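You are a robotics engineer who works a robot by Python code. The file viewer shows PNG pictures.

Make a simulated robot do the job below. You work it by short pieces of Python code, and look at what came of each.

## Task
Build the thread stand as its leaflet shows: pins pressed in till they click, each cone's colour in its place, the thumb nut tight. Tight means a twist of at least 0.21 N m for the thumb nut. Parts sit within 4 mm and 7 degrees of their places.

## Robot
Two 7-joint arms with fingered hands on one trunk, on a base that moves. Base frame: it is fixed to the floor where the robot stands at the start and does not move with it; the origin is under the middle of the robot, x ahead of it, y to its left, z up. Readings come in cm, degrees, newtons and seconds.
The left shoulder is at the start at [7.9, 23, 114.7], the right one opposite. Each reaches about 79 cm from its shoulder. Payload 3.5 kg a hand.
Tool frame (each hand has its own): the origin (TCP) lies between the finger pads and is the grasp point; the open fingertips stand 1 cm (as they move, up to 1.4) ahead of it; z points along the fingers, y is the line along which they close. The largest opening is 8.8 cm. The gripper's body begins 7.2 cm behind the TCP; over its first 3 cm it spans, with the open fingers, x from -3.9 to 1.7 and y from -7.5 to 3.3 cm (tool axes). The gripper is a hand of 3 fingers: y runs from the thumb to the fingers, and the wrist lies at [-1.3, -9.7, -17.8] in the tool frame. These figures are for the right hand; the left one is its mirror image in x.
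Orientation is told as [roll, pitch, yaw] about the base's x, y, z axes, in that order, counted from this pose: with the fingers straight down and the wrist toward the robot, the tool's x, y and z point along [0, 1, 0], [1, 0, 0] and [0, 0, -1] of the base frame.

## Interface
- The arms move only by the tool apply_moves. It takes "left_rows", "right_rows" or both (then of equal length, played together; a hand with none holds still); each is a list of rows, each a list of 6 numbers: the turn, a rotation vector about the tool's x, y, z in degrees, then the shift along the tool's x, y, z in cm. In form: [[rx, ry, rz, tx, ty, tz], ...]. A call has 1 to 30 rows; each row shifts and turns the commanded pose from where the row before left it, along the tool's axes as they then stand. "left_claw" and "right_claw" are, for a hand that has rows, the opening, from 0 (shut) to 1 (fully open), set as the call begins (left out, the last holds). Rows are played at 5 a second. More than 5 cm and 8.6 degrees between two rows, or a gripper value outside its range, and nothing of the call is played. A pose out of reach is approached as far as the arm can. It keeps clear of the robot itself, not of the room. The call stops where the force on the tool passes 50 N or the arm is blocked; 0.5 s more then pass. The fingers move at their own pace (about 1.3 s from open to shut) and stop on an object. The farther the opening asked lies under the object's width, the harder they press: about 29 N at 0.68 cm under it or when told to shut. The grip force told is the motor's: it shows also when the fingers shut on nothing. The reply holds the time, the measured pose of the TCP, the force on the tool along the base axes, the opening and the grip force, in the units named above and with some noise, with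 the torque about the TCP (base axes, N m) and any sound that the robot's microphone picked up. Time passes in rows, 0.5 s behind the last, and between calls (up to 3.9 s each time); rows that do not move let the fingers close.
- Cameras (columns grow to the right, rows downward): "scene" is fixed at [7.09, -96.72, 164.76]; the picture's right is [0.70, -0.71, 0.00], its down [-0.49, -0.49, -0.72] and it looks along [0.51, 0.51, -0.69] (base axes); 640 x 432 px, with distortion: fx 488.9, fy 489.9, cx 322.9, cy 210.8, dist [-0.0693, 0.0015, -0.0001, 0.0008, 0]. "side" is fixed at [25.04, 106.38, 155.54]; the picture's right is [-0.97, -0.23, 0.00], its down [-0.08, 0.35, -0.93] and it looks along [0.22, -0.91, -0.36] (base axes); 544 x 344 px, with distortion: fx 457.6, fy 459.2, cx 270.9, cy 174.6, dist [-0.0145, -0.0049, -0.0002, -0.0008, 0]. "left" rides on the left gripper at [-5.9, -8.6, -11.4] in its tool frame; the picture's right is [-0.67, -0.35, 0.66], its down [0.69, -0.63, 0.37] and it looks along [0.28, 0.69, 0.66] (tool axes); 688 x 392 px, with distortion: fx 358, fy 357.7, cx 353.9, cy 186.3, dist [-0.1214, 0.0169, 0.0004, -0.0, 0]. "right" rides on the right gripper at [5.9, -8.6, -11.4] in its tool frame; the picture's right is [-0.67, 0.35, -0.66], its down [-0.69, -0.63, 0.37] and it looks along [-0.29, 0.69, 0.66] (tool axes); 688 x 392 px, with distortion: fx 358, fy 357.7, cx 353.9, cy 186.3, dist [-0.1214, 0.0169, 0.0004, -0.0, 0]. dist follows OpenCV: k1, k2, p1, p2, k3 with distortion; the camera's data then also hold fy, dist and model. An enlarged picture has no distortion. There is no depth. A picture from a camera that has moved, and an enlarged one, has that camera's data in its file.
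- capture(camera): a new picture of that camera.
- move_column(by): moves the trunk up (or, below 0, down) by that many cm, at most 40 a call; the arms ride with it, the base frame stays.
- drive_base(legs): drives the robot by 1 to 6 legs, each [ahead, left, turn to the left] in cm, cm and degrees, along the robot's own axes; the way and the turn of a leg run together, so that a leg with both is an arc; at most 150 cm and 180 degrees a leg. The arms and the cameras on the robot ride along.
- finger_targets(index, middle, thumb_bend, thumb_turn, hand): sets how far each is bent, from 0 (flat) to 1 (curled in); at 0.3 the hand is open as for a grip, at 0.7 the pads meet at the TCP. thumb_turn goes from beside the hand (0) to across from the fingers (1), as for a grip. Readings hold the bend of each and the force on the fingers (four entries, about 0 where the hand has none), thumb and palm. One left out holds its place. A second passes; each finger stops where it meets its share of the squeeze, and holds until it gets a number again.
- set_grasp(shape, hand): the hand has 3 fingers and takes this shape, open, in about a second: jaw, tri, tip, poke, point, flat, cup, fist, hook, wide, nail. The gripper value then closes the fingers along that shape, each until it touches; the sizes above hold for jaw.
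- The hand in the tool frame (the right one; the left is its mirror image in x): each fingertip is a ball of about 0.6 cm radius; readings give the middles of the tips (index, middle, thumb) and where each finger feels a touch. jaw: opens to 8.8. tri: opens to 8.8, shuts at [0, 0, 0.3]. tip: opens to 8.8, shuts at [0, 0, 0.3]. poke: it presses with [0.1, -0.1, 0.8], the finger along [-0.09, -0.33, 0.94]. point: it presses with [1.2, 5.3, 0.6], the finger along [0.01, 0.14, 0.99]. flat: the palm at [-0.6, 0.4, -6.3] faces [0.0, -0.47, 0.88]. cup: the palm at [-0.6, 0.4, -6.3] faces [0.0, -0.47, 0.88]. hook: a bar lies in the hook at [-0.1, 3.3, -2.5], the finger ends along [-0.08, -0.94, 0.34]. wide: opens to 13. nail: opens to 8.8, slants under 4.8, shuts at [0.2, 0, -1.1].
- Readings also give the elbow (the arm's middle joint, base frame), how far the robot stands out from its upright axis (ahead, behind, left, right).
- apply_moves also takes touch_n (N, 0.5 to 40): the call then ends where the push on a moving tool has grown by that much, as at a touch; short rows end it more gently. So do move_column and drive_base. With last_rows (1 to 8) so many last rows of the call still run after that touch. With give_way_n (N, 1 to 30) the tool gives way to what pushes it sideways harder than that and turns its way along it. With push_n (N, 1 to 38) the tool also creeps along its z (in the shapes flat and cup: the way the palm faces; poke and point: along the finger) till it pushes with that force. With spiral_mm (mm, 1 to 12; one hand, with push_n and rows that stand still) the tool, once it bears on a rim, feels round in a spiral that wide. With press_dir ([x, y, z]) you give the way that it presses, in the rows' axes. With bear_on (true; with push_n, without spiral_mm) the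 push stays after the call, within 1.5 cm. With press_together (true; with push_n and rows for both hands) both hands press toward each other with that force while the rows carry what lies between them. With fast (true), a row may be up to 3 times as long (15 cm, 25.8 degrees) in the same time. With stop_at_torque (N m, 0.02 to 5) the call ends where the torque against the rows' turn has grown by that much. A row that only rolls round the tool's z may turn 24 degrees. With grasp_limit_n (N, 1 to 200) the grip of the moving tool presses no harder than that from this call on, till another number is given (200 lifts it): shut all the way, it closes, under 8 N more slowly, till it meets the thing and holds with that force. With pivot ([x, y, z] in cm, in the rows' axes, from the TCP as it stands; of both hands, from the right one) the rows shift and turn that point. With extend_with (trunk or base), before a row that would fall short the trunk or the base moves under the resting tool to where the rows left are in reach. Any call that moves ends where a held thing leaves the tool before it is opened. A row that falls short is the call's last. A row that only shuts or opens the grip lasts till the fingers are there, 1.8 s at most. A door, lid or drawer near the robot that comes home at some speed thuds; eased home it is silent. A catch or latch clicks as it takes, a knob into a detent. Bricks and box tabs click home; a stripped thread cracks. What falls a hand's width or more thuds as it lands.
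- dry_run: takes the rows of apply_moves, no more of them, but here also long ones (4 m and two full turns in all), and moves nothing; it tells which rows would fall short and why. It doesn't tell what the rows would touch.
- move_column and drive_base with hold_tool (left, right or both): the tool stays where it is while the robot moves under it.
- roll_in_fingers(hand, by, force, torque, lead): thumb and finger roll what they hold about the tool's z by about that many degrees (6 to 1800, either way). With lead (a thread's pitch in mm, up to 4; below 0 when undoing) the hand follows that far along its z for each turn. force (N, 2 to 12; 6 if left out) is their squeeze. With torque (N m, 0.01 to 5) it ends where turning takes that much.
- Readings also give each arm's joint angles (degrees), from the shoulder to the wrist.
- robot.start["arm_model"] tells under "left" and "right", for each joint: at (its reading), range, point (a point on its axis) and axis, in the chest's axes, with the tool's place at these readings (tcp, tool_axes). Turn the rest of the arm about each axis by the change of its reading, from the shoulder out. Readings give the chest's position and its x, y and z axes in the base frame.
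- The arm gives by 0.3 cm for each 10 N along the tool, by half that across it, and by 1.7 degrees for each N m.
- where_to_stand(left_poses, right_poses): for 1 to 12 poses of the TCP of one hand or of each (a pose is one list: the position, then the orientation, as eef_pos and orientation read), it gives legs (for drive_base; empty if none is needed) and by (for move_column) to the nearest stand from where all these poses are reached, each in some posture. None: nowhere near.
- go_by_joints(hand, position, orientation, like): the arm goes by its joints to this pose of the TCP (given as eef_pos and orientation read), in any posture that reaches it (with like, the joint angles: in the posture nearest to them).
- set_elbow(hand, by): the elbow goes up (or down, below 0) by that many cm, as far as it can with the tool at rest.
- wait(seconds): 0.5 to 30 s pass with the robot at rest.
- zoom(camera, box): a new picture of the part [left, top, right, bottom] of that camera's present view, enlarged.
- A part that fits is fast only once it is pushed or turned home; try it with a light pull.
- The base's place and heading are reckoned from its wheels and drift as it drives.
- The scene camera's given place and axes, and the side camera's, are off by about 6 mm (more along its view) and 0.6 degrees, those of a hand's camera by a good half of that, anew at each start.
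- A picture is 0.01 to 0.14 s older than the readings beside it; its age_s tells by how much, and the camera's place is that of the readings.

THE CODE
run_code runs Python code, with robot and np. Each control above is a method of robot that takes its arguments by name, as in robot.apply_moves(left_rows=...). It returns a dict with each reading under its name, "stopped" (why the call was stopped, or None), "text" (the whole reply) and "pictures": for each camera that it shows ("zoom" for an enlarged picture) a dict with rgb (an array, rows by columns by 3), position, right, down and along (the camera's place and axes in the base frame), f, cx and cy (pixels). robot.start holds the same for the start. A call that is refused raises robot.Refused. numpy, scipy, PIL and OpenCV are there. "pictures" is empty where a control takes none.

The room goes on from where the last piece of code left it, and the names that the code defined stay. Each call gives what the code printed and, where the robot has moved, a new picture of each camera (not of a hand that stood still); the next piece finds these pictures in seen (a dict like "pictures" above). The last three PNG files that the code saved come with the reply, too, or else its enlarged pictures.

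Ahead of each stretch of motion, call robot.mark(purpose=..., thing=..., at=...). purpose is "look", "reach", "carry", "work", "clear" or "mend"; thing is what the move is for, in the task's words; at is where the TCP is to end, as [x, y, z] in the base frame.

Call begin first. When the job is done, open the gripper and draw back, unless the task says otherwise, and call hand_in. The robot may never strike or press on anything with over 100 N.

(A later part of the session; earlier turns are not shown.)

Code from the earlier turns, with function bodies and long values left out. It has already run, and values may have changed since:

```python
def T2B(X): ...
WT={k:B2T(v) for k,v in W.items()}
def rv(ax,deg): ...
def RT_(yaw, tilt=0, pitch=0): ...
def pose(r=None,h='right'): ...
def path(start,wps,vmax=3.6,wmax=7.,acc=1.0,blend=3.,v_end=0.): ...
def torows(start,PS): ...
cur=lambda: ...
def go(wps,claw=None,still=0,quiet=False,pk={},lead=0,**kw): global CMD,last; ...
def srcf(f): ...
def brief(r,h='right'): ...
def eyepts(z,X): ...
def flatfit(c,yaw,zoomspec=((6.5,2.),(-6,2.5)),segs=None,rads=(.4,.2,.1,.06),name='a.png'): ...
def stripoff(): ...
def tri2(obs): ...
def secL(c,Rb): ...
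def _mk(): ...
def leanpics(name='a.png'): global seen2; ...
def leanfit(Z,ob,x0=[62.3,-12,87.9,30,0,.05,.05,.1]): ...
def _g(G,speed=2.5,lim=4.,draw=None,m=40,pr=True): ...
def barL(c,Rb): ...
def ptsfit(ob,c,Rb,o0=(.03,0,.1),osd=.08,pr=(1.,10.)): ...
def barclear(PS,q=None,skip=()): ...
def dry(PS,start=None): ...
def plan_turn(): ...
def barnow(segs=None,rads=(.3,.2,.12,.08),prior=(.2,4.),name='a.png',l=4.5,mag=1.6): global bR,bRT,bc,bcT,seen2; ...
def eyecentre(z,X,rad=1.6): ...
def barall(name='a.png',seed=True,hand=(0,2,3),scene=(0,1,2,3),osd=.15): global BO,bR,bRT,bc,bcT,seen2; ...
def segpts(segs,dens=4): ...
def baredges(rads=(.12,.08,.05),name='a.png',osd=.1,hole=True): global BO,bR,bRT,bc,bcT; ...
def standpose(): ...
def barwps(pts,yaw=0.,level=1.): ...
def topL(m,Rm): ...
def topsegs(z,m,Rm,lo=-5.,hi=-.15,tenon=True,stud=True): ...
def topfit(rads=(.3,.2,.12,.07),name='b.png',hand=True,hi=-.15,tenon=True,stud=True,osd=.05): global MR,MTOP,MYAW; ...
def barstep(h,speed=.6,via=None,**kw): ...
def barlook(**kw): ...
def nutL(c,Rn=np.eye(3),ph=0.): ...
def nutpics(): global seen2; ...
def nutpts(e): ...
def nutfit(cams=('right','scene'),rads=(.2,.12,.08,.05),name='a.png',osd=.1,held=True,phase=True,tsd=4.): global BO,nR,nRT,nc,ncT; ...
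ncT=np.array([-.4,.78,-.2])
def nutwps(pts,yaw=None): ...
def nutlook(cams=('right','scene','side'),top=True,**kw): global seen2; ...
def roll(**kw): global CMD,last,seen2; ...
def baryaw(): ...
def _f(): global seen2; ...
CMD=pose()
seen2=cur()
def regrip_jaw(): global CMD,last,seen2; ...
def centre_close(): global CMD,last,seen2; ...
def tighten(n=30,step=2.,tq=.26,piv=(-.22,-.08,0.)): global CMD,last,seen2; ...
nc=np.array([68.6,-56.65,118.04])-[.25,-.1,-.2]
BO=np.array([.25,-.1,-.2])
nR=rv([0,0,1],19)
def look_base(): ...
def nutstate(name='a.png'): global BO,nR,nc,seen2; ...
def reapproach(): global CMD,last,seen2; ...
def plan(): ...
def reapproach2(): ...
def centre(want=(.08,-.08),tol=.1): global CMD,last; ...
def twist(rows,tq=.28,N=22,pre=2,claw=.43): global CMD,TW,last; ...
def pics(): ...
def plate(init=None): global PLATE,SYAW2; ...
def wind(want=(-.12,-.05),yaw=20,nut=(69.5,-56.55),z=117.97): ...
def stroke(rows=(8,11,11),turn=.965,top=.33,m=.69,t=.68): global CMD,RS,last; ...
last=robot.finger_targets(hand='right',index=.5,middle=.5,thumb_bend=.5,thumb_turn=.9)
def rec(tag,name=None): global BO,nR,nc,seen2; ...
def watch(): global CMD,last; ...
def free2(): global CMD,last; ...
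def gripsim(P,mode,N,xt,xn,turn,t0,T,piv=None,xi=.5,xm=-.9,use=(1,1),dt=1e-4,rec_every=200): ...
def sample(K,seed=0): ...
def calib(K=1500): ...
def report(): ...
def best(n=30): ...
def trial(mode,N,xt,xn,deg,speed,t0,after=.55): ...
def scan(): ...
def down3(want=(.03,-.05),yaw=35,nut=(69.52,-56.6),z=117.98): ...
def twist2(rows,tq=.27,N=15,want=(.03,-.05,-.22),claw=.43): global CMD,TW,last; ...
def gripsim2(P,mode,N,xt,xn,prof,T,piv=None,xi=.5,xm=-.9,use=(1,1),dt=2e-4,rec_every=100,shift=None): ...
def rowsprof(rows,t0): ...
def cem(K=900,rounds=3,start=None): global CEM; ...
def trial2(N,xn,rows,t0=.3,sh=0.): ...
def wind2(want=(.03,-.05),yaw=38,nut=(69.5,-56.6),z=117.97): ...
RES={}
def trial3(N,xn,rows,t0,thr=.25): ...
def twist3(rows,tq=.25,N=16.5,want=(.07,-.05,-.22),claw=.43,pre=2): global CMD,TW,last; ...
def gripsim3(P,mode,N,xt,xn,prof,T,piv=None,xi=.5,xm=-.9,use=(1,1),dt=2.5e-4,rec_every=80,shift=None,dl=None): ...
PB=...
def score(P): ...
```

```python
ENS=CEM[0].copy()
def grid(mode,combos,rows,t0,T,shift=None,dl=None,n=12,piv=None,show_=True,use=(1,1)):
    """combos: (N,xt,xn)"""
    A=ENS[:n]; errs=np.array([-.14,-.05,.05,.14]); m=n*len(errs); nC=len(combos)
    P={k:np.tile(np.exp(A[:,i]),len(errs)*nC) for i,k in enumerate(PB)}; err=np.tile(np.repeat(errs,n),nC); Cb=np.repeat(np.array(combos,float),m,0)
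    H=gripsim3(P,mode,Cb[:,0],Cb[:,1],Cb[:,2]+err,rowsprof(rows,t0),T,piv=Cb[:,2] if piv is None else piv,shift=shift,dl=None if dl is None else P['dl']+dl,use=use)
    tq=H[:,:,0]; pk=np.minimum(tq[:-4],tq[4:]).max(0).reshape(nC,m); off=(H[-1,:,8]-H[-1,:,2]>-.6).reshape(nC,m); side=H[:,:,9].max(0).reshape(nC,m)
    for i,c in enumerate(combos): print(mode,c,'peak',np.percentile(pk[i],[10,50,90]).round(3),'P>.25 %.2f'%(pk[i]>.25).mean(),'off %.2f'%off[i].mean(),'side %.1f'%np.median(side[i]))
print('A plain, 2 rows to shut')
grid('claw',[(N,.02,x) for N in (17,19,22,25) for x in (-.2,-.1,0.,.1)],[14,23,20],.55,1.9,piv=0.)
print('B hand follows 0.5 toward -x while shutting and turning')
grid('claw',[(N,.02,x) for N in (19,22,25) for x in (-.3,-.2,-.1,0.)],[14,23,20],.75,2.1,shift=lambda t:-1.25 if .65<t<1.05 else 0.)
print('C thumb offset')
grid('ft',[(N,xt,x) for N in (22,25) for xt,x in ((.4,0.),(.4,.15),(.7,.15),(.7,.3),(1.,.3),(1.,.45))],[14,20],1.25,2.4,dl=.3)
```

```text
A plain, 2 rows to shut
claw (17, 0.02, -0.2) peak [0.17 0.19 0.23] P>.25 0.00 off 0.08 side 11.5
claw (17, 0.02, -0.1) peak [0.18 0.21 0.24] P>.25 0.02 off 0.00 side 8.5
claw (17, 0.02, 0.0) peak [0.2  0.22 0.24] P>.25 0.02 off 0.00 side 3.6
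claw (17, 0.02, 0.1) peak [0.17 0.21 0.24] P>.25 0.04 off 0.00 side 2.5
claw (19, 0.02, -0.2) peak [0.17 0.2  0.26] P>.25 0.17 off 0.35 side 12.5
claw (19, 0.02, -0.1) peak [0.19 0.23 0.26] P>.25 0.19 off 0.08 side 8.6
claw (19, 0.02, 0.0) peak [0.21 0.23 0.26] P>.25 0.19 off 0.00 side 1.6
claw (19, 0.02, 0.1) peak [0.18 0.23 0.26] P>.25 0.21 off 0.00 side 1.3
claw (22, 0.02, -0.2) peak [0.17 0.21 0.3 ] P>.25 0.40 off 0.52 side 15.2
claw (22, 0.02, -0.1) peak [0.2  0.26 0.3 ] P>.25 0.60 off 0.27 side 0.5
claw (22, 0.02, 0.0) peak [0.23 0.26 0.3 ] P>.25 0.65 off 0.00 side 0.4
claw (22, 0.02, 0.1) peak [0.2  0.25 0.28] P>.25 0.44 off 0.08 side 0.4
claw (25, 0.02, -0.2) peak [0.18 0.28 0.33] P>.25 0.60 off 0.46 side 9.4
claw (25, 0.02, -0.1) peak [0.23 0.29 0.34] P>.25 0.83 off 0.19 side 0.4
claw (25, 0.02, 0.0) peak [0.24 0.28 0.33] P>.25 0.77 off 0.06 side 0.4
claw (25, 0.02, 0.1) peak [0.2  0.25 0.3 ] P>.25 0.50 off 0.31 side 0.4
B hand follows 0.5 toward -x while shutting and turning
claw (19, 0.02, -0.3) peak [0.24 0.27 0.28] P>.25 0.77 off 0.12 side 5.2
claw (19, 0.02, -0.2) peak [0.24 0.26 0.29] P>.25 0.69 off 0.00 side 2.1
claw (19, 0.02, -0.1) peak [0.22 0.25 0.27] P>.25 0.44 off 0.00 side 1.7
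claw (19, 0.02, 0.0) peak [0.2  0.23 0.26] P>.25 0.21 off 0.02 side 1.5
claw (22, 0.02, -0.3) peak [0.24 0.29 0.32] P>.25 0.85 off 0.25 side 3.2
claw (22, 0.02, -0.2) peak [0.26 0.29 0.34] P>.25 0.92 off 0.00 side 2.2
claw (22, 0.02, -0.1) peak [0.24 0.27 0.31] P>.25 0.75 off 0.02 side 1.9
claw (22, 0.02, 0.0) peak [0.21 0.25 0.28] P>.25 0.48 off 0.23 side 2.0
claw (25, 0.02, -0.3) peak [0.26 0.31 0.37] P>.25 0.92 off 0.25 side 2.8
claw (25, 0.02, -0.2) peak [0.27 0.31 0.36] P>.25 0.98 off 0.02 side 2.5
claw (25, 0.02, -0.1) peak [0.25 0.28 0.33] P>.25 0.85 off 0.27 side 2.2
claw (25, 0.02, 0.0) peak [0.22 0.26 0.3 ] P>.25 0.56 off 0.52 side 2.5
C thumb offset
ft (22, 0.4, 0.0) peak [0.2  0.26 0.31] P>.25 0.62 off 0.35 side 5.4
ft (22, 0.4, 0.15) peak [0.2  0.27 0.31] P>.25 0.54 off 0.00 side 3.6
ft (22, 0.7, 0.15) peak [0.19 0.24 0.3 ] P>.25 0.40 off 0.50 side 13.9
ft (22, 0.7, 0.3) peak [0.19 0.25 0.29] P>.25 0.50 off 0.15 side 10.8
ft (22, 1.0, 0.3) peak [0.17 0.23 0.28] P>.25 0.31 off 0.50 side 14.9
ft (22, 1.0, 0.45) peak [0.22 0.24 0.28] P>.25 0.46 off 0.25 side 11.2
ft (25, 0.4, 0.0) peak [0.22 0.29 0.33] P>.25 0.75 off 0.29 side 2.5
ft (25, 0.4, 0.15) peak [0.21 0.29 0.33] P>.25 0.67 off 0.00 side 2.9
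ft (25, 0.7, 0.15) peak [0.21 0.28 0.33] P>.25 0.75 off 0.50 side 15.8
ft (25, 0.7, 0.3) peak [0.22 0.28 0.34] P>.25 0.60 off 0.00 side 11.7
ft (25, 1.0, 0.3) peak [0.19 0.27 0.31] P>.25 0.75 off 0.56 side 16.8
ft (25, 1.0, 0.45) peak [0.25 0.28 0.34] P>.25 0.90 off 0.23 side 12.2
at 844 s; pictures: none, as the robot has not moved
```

```python
def oldens():
    oldk=['c','ct','mu','kf','kt','fr','b','sat','R0','kc','km','pl','ks']; A=np.vstack([RES[.15][0][:5],RES[-.15][0][:7]]); B=np.zeros((len(A),len(PB))); ks=list(PB)
    for j,k in enumerate(oldk): B[:,ks.index(k)]=A[:,j]
    B[:,ks.index('dl')]=np.log(np.r_[[.45]*5,[.72]*7]); return B
NEW=CEM[0].copy(); OLD=oldens()
for nm,E_ in (('new',NEW),('old',OLD)):
    ENS=E_
    for amt,ta,tb in ((.5,.65,1.05),(.7,.75,1.15),(.35,.75,1.15)):
        print('==',nm,'shift',amt,ta,tb)
        grid('claw',[(N,.02,x) for N in (21,24) for x in (-.25,-.15,-.05)],[14,23,20],.75,2.1,shift=lambda t:-amt/(tb-ta) if ta<t<tb else 0.)
```

```text
== new shift 0.5 0.65 1.05
claw (21, 0.02, -0.25) peak [0.26 0.28 0.31] P>.25 0.94 off 0.08 side 2.6
claw (21, 0.02, -0.15) peak [0.24 0.27 0.31] P>.25 0.81 off 0.00 side 1.9
claw (21, 0.02, -0.05) peak [0.22 0.25 0.28] P>.25 0.54 off 0.02 side 1.9
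claw (24, 0.02, -0.25) peak [0.28 0.31 0.34] P>.25 0.98 off 0.21 side 2.6
claw (24, 0.02, -0.15) peak [0.25 0.29 0.34] P>.25 0.92 off 0.04 side 2.3
claw (24, 0.02, -0.05) peak [0.23 0.27 0.31] P>.25 0.69 off 0.29 side 2.1
== new shift 0.7 0.75 1.15
claw (21, 0.02, -0.25) peak [0.26 0.28 0.31] P>.25 0.94 off 0.00 side 3.6
claw (21, 0.02, -0.15) peak [0.24 0.27 0.3 ] P>.25 0.69 off 0.00 side 3.1
claw (21, 0.02, -0.05) peak [0.21 0.25 0.28] P>.25 0.44 off 0.04 side 3.0
claw (24, 0.02, -0.25) peak [0.27 0.31 0.35] P>.25 0.98 off 0.02 side 4.1
claw (24, 0.02, -0.15) peak [0.25 0.29 0.33] P>.25 0.85 off 0.06 side 3.8
claw (24, 0.02, -0.05) peak [0.22 0.26 0.3 ] P>.25 0.62 off 0.33 side 3.9
== new shift 0.35 0.75 1.15
claw (21, 0.02, -0.25) peak [0.23 0.28 0.3 ] P>.25 0.75 off 0.25 side 0.5
claw (21, 0.02, -0.15) peak [0.25 0.28 0.31] P>.25 0.85 off 0.00 side 0.4
claw (21, 0.02, -0.05) peak [0.23 0.26 0.3 ] P>.25 0.62 off 0.02 side 0.4
claw (24, 0.02, -0.25) peak [0.24 0.31 0.36] P>.25 0.88 off 0.23 side 0.5
claw (24, 0.02, -0.15) peak [0.26 0.3  0.35] P>.25 0.98 off 0.04 side 0.4
claw (24, 0.02, -0.05) peak [0.24 0.28 0.32] P>.25 0.79 off 0.27 side 0.4
== old shift 0.5 0.65 1.05
claw (21, 0.02, -0.25) peak [0.28 0.32 0.35] P>.25 0.98 off 0.00 side 11.6
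claw (21, 0.02, -0.15) peak [0.29 0.32 0.36] P>.25 1.00 off 0.00 side 10.0
claw (21, 0.02, -0.05) peak [0.24 0.31 0.36] P>.25 0.88 off 0.02 side 8.5
claw (24, 0.02, -0.25) peak [0.28 0.32 0.36] P>.25 1.00 off 0.10 side 12.7
claw (24, 0.02, -0.15) peak [0.28 0.32 0.36] P>.25 0.98 off 0.02 side 10.5
claw (24, 0.02, -0.05) peak [0.23 0.31 0.36] P>.25 0.83 off 0.19 side 8.9
== old shift 0.7 0.75 1.15
claw (21, 0.02, -0.25) peak [0.29 0.33 0.37] P>.25 0.98 off 0.00 side 13.7
claw (21, 0.02, -0.15) peak [0.29 0.33 0.37] P>.25 0.98 off 0.00 side 12.2
claw (21, 0.02, -0.05) peak [0.23 0.32 0.37] P>.25 0.83 off 0.08 side 10.3
claw (24, 0.02, -0.25) peak [0.28 0.33 0.37] P>.25 1.00 off 0.10 side 15.0
claw (24, 0.02, -0.15) peak [0.28 0.32 0.38] P>.25 0.98 off 0.00 side 12.8
claw (24, 0.02, -0.05) peak [0.21 0.31 0.37] P>.25 0.81 off 0.19 side 11.8
== old shift 0.35 0.75 1.15
claw (21, 0.02, -0.25) peak [0.27 0.3  0.34] P>.25 0.98 off 0.04 side 10.8
claw (21, 0.02, -0.15) peak [0.28 0.32 0.35] P>.25 1.00 off 0.00 side 9.4
claw (21, 0.02, -0.05) peak [0.28 0.31 0.35] P>.25 0.98 off 0.00 side 7.9
claw (24, 0.02, -0.25) peak [0.26 0.3  0.34] P>.25 0.98 off 0.27 side 12.4
claw (24, 0.02, -0.15) peak [0.28 0.32 0.35] P>.25 1.00 off 0.06 side 10.3
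claw (24, 0.02, -0.05) peak [0.27 0.3  0.36] P>.25 0.98 off 0.06 side 7.9
at 844 s; pictures: none, as the robot has not moved
```

```python
def place(want):
    global last,CMD
    d=ncT-np.array(want); robot.mark(purpose='reach',thing='thumb nut',at=list(map(float,T2B(pose()[0]+pose()[1]@d))))
    last=robot.apply_moves(right_rows=[[0,0,0]+[float(a) for a in d]]); brief(last); CMD=pose(); nutstate()
place((-.22,-.06,-.42))
srcf(torows)
```

```text
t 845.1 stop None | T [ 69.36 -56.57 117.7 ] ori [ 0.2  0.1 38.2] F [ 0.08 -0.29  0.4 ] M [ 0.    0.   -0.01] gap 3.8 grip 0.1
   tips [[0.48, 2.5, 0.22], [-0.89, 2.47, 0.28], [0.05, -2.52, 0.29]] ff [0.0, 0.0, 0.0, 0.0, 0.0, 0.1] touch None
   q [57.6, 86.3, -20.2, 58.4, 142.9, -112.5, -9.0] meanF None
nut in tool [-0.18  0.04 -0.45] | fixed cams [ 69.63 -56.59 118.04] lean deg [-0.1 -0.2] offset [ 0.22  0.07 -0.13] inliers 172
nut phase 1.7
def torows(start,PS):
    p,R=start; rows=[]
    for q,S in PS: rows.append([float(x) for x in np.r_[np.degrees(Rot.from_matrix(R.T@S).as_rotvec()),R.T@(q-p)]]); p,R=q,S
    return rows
at 845 s; pictures: scene, right, side, a.png
```

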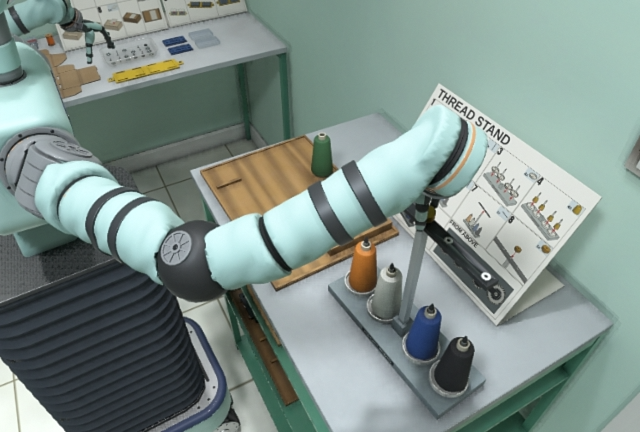

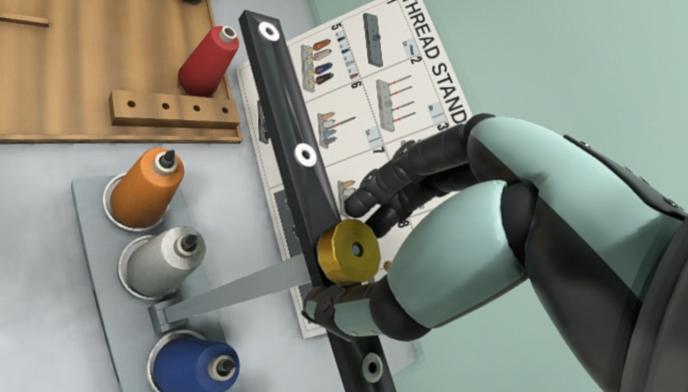

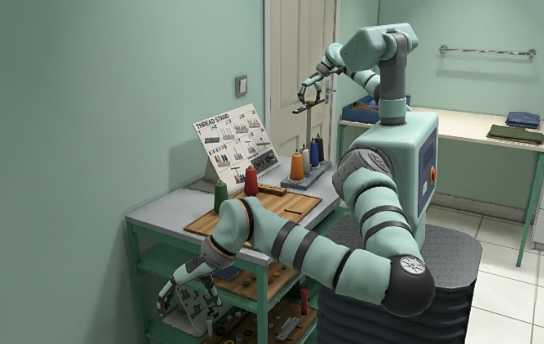

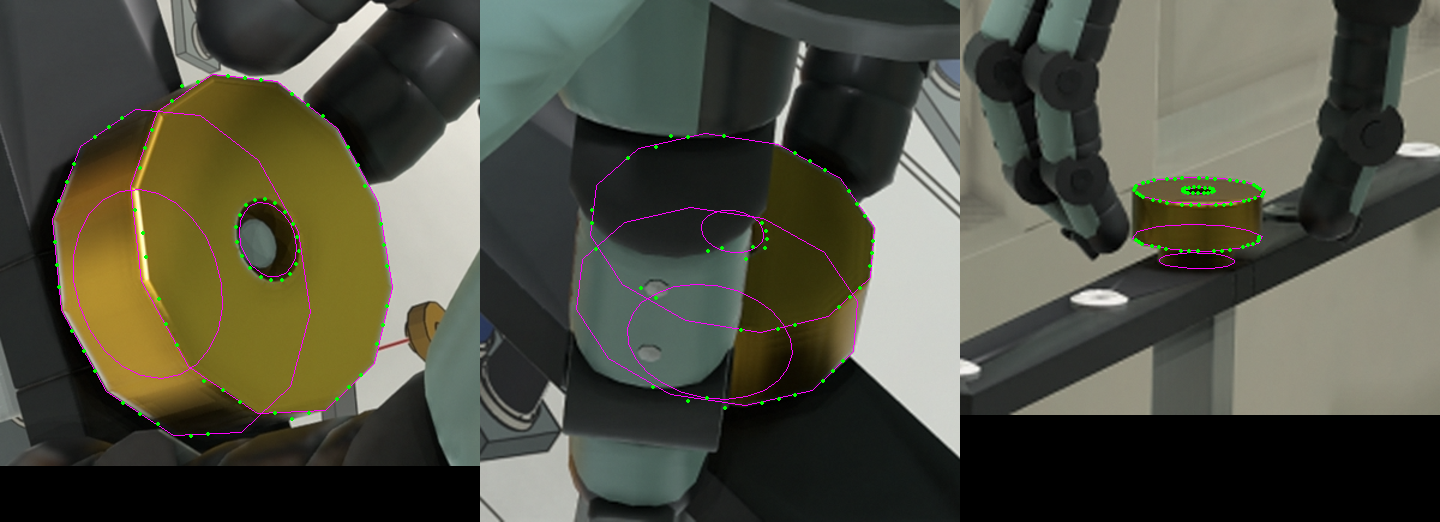

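```python
def twist4(N=24,tq=.26,angs=(0,0,0,14,37,57,60),sh=(0,0,.14,.42,.6,.6,.6),d0=(-.05,.08),claw=.45):
    global last,CMD,TW
    p0,R0_=pose(); xn=np.r_[ncT[:2]-d0,0]; rest=p0+R0_@np.r_[ncT[:2],0]; PS=[]
    for a,s in zip(angs,sh):
        R=R0_@rv([0,0,1],a); PS.append((rest-R@(xn+[s,0,0]),R))
    rows=torows((p0,R0_),PS); rows=[[0. if abs(v)<1e-6 else v for v in r] for r in rows]; print(np.round(rows,2))
    robot.mark(purpose='work',thing='thumb nut',at=list(map(float,T2B(PS[-1][0]))))
    TW=robot.apply_moves(right_rows=rows,right_claw=0.,grasp_limit_n=N,stop_at_torque=tq,fast=True)
    last=robot.apply_moves(right_rows=[[0,0,0,.4,0,0],[0.]*6],right_claw=claw)
    brief(TW); brief(last); CMD=pose()
    print([l for l in TW['text'].split('\n') if not l.startswith(('left_','right_','chest','stands','robot x','trunk','clock'))])
    nutstate(); baryaw(); print('z %.3f'%(nc+BO)[2])
twist4()
```

```text
[[ 0.    0.    0.   -0.05  0.08  0.  ]
 [ 0.    0.    0.    0.    0.    0.  ]
 [ 0.    0.    0.   -0.14  0.    0.  ]
 [ 0.    0.   14.   -0.28 -0.07  0.  ]
 [ 0.    0.   23.   -0.16 -0.19  0.  ]
 [ 0.    0.   20.    0.02 -0.16  0.  ]
 [ 0.    0.    3.   -0.   -0.02  0.  ]]
t 847.9 stop stopped in row 7 (right hand): the torque grew by the amount asked; the commanded pose is now the measured one | T [ 69.46 -56.19 117.67] ori [  0.2  -0.2 -18.3] F [ 3.01 10.43  0.5 ] M [-0.06 -0.03  0.15] gap 1.72 grip 23.9
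   tips [[0.63, 0.56, 0.1], [-0.9, 1.63, 0.33], [0.38, -1.23, 0.07]] ff [5.4, 12.3, 0.1, 0.0, 14.6, 0.1] touch [[0.36, 0.55, 0.13], [-0.93, 1.4, 0.26], [0.1, -0.8, 0.06]]
   q [48.6, 100.5, -26.4, 87.1, 111.0, -85.6, 50.8] meanF None
t 849.4 stop None | T [ 69.62 -56.16 117.61] ori [  0.    0.  -18.6] F [0.31 0.39 0.4 ] M [-0.03  0.01 -0.05] gap 4.05 grip 0.0
   tips [[0.52, 2.6, 0.32], [-0.89, 2.64, 0.28], [0.06, -2.69, 0.25]] ff [0.1, 0.0, 0.0, 0.0, 0.0, 0.0] touch None
   q [49.4, 99.8, -26.6, 87.2, 110.5, -86.9, 51.9] meanF None
["right joints allow a turn about the tool's z of: [80.0, -90.0]", 'stopped in row 7 (right hand): the torque grew by the amount asked; the commanded pose is now the measured one']
nut in tool [-0.27 -0.06 -0.64] | fixed cams [ 69.61 -56.55 118.03] lean deg [-0.2 -0.3] offset [ 0.02 -0.2  -0.13] inliers 191
nut phase 22.1
bar yaw 0.06 (stand 3.50) [[69.55, -44.4], [69.57, -61.58], [69.58, -68.75]]
z 118.035
at 850 s; pictures: scene, right, side, a.png
```

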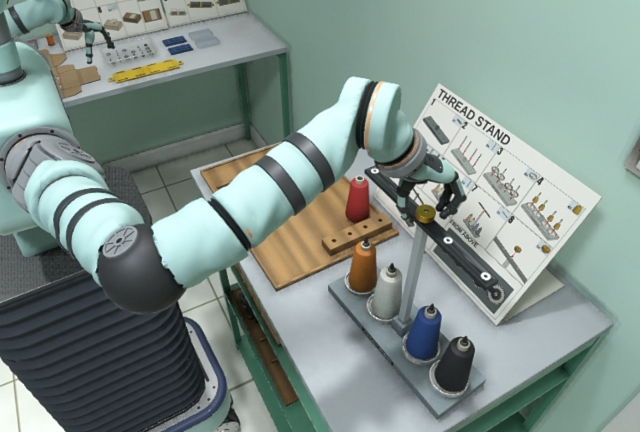

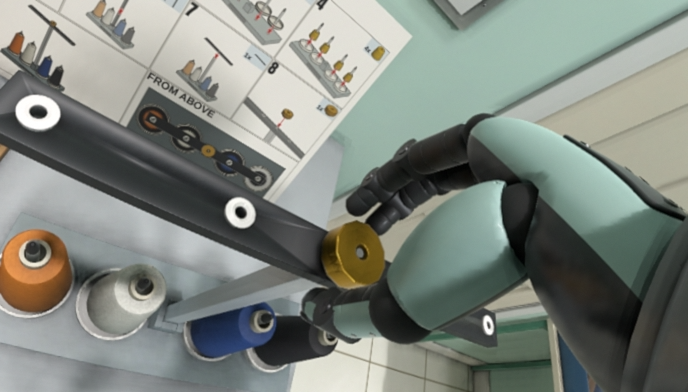

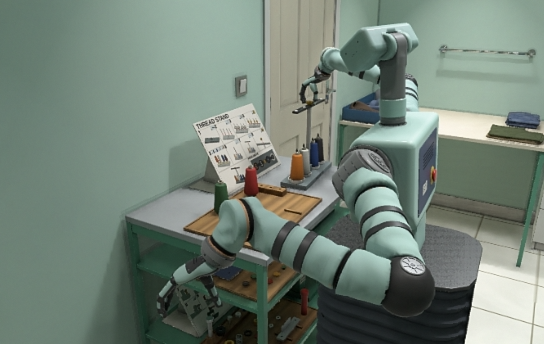

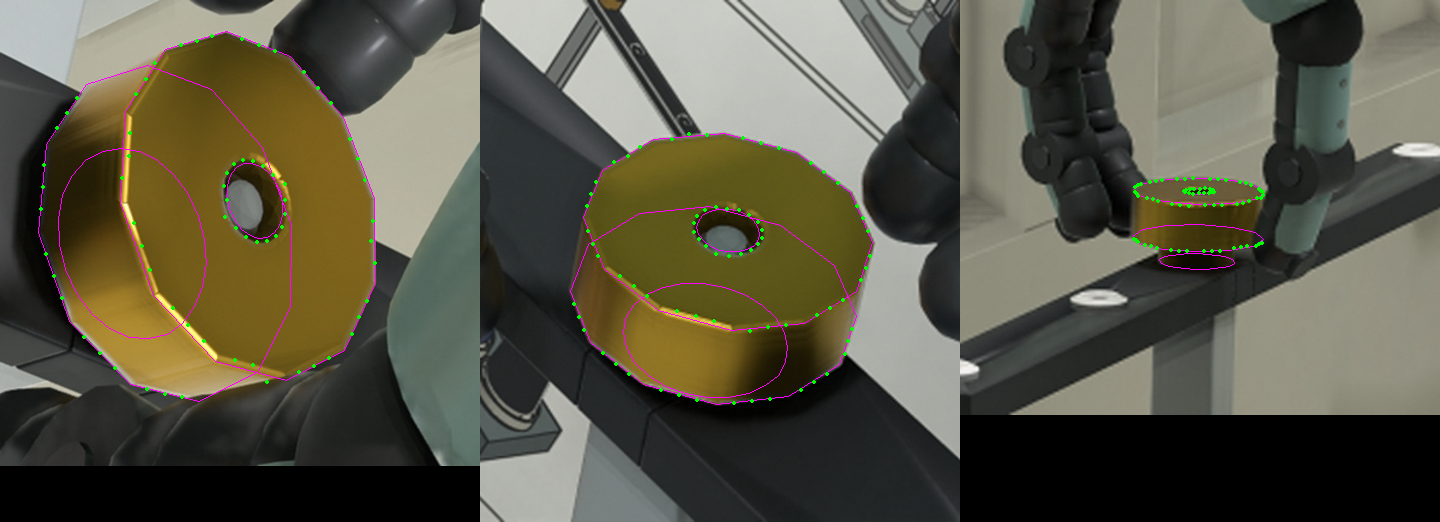

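```python
def leave():
    global seen2
    p,R=CMD; end=np.array([54.,-46.,126.]); wps=[(p+[0,0,4.5],R,2.,2.),(end,RT_(-10),3.6)]
    PS=path(CMD,wps); r=dry(PS)
    if 'every row is in reach' not in r['text']: return
    robot.mark(purpose='clear',thing='thumb nut',at=list(map(float,T2B(end))))
    go(wps,claw=1.,grasp_limit_n=200)
    seen2=cur(); plate(); baryaw()
leave()
```

```text
every row is in reach
right fingertips at the last pose, as now bent (base frame): [[42.9, -59.1, 125.6], [42.3, -60.4, 125.6], [37.9, -57.4, 125.7]]
rows 11 miss [ 0.12 -0.07  0.07] [ 0.2  0.2 -0.3]
t 852.8 stop None | T [ 54.12 -46.07 126.07] ori [  0.2   0.2 -10.3] F [ 0.5   0.86 -0.2 ] M [ 0.01 -0.01  0.03] gap 8.33 grip 0.0
   tips [[0.49, 4.98, 0.2], [-0.94, 5.02, 0.39], [0.03, -4.99, 0.05]] ff [0.1, 0.0, 0.1, 0.0, 0.0, 0.1] touch None
   q [68.1, 135.5, -40.2, 117.8, 138.8, -81.6, 49.5] meanF None
plate centre 69.52 -56.47 yaw 3.15 half 5.44 15.75 n 103
bar yaw 0.09 (stand 3.50) [[69.56, -44.39], [69.56, -51.58], [69.58, -61.55], [69.6, -68.73]]
at 853 s; pictures: scene, right, side, 2552_zoom.png, 2553_zoom.png, 2554_zoom.png
```

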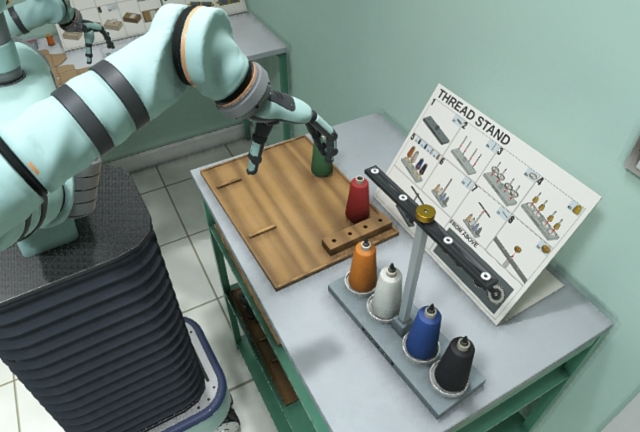

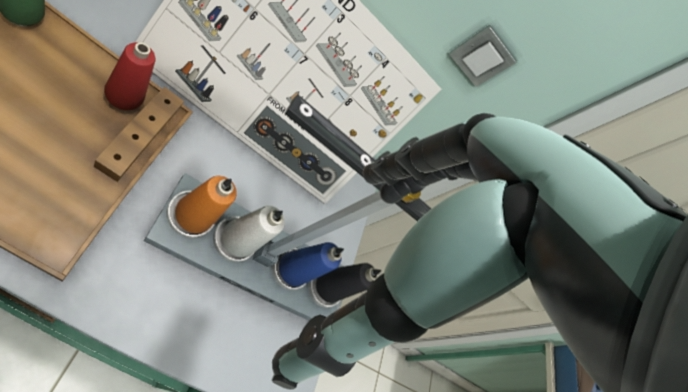

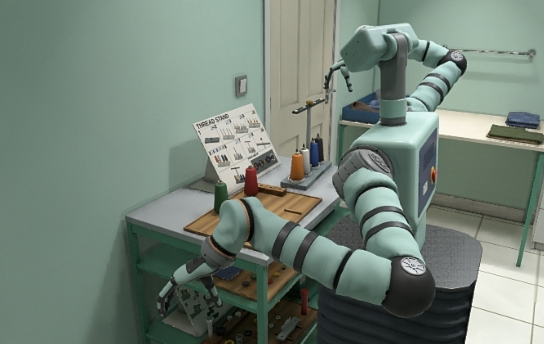

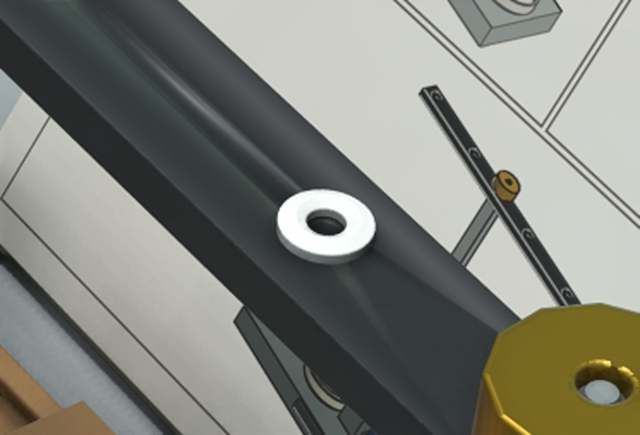

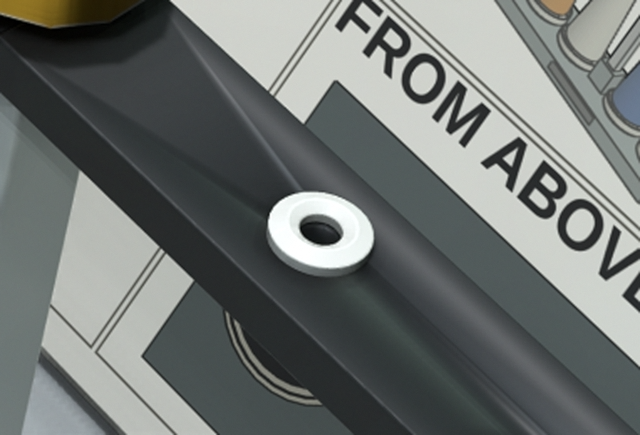

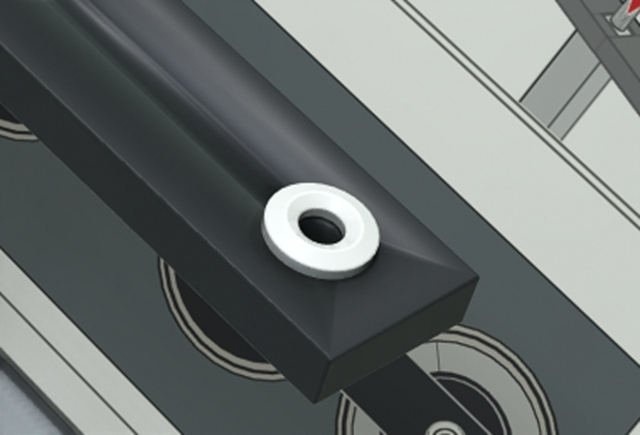

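```python
def final():
    global nc,nR,BO
    a=robot.zoom(camera='scene',box=[370,70,610,330])['pictures']['zoom']; a['cam']='scene'
    from PIL import Image
    Image.fromarray(np.asarray(a['rgb']).astype('uint8')).resize((a['rgb'].shape[1]*2,a['rgb'].shape[0]*2),Image.LANCZOS).save('a.png')
    b=robot.zoom(camera='right',box=[130,60,400,320])['pictures']['zoom']
    Image.fromarray(np.asarray(b['rgb']).astype('uint8')).resize((b['rgb'].shape[1]*2,b['rgb'].shape[0]*2),Image.LANCZOS).save('b.png')
    c=robot.zoom(camera='side',box=[255,85,365,200])['pictures']['zoom']
    Image.fromarray(np.asarray(c['rgb']).astype('uint8')).resize((c['rgb'].shape[1]*2,c['rgb'].shape[0]*2),Image.LANCZOS).save('c.png')
    BO=np.zeros(3); nc=np.array([69.61,-56.56,118.04]); nutfit(cams=('scene','side'),phase=True,held=False,osd=.001,rads=(.25,.15,.1,.06),name=None)
    print('nut',nc,'socket',WT['sock'],'phase %.1f'%(np.degrees(np.arctan2(nR[1,0],nR[0,0]))%30))
final()
```

```text
nut in tool [-7.47 17.18  7.79] | fixed cams [ 69.62 -56.53 118.03] lean deg [-0.5  0.1] offset [ 0.  0. -0.] inliers 136
nut [ 69.62 -56.53 118.03] socket [ 69.59 -56.57  91.32] phase 22.3
at 853 s; pictures: a.png, b.png, c.png
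```

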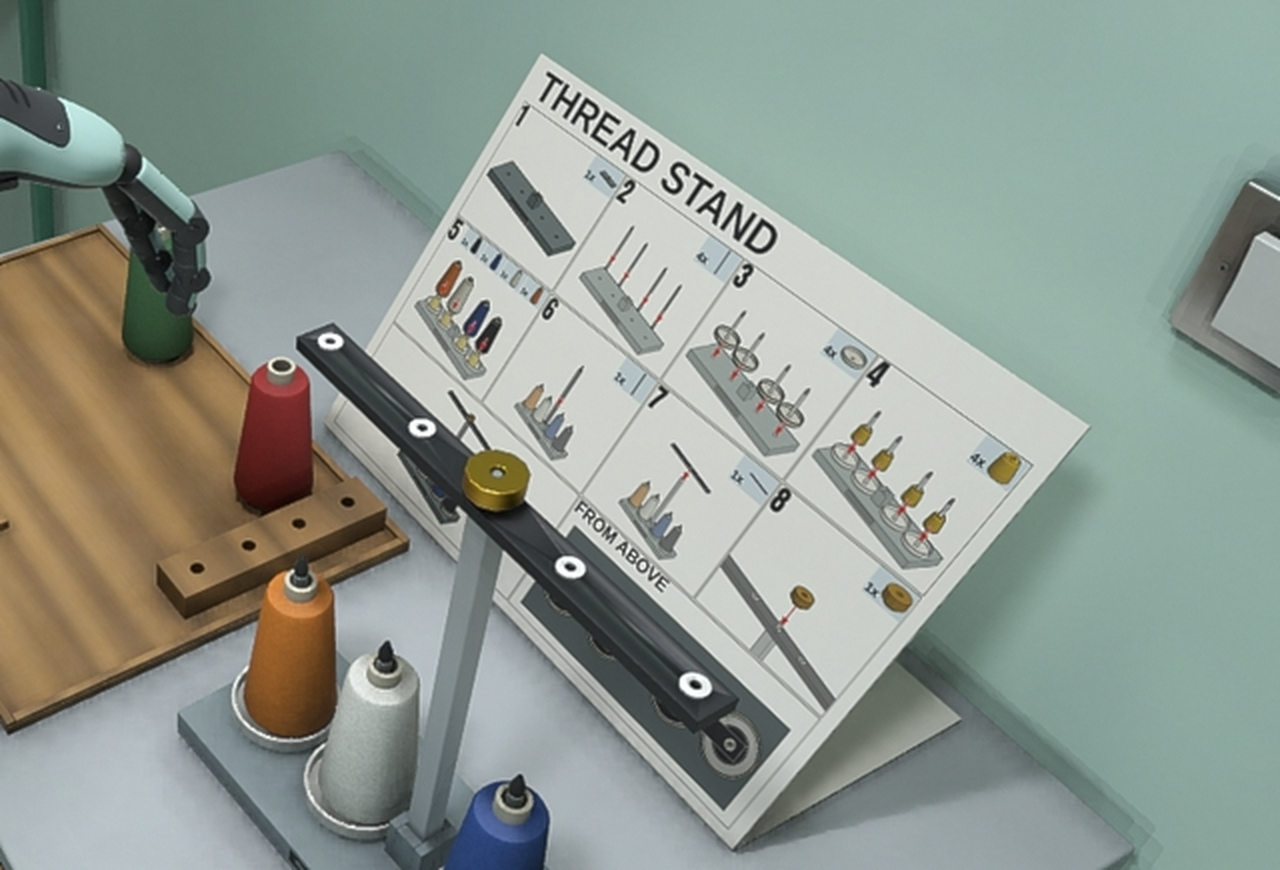

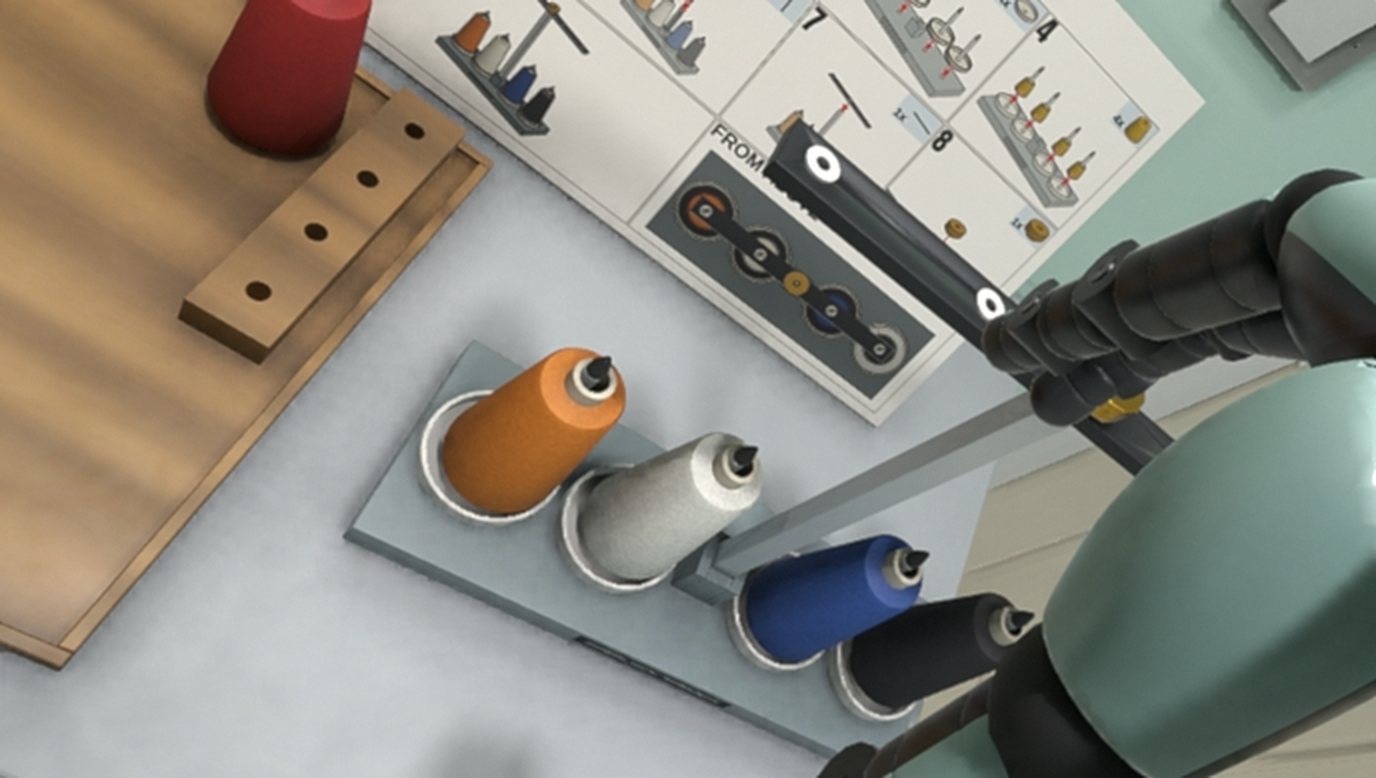

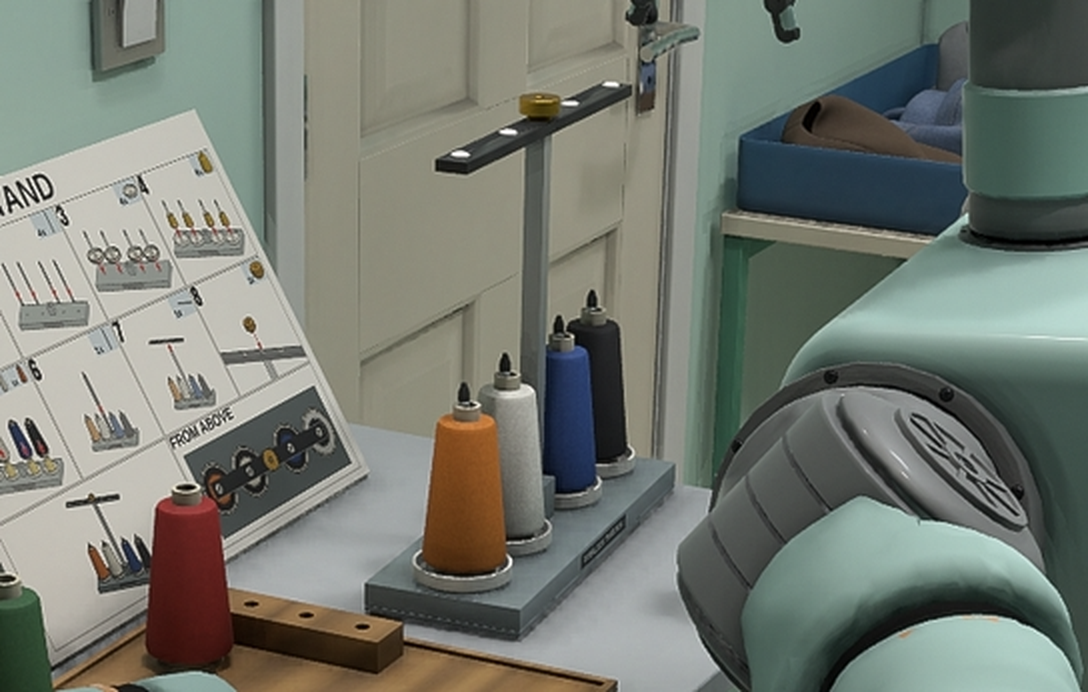

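Request:
hand_in()

```text
Handed in.
```

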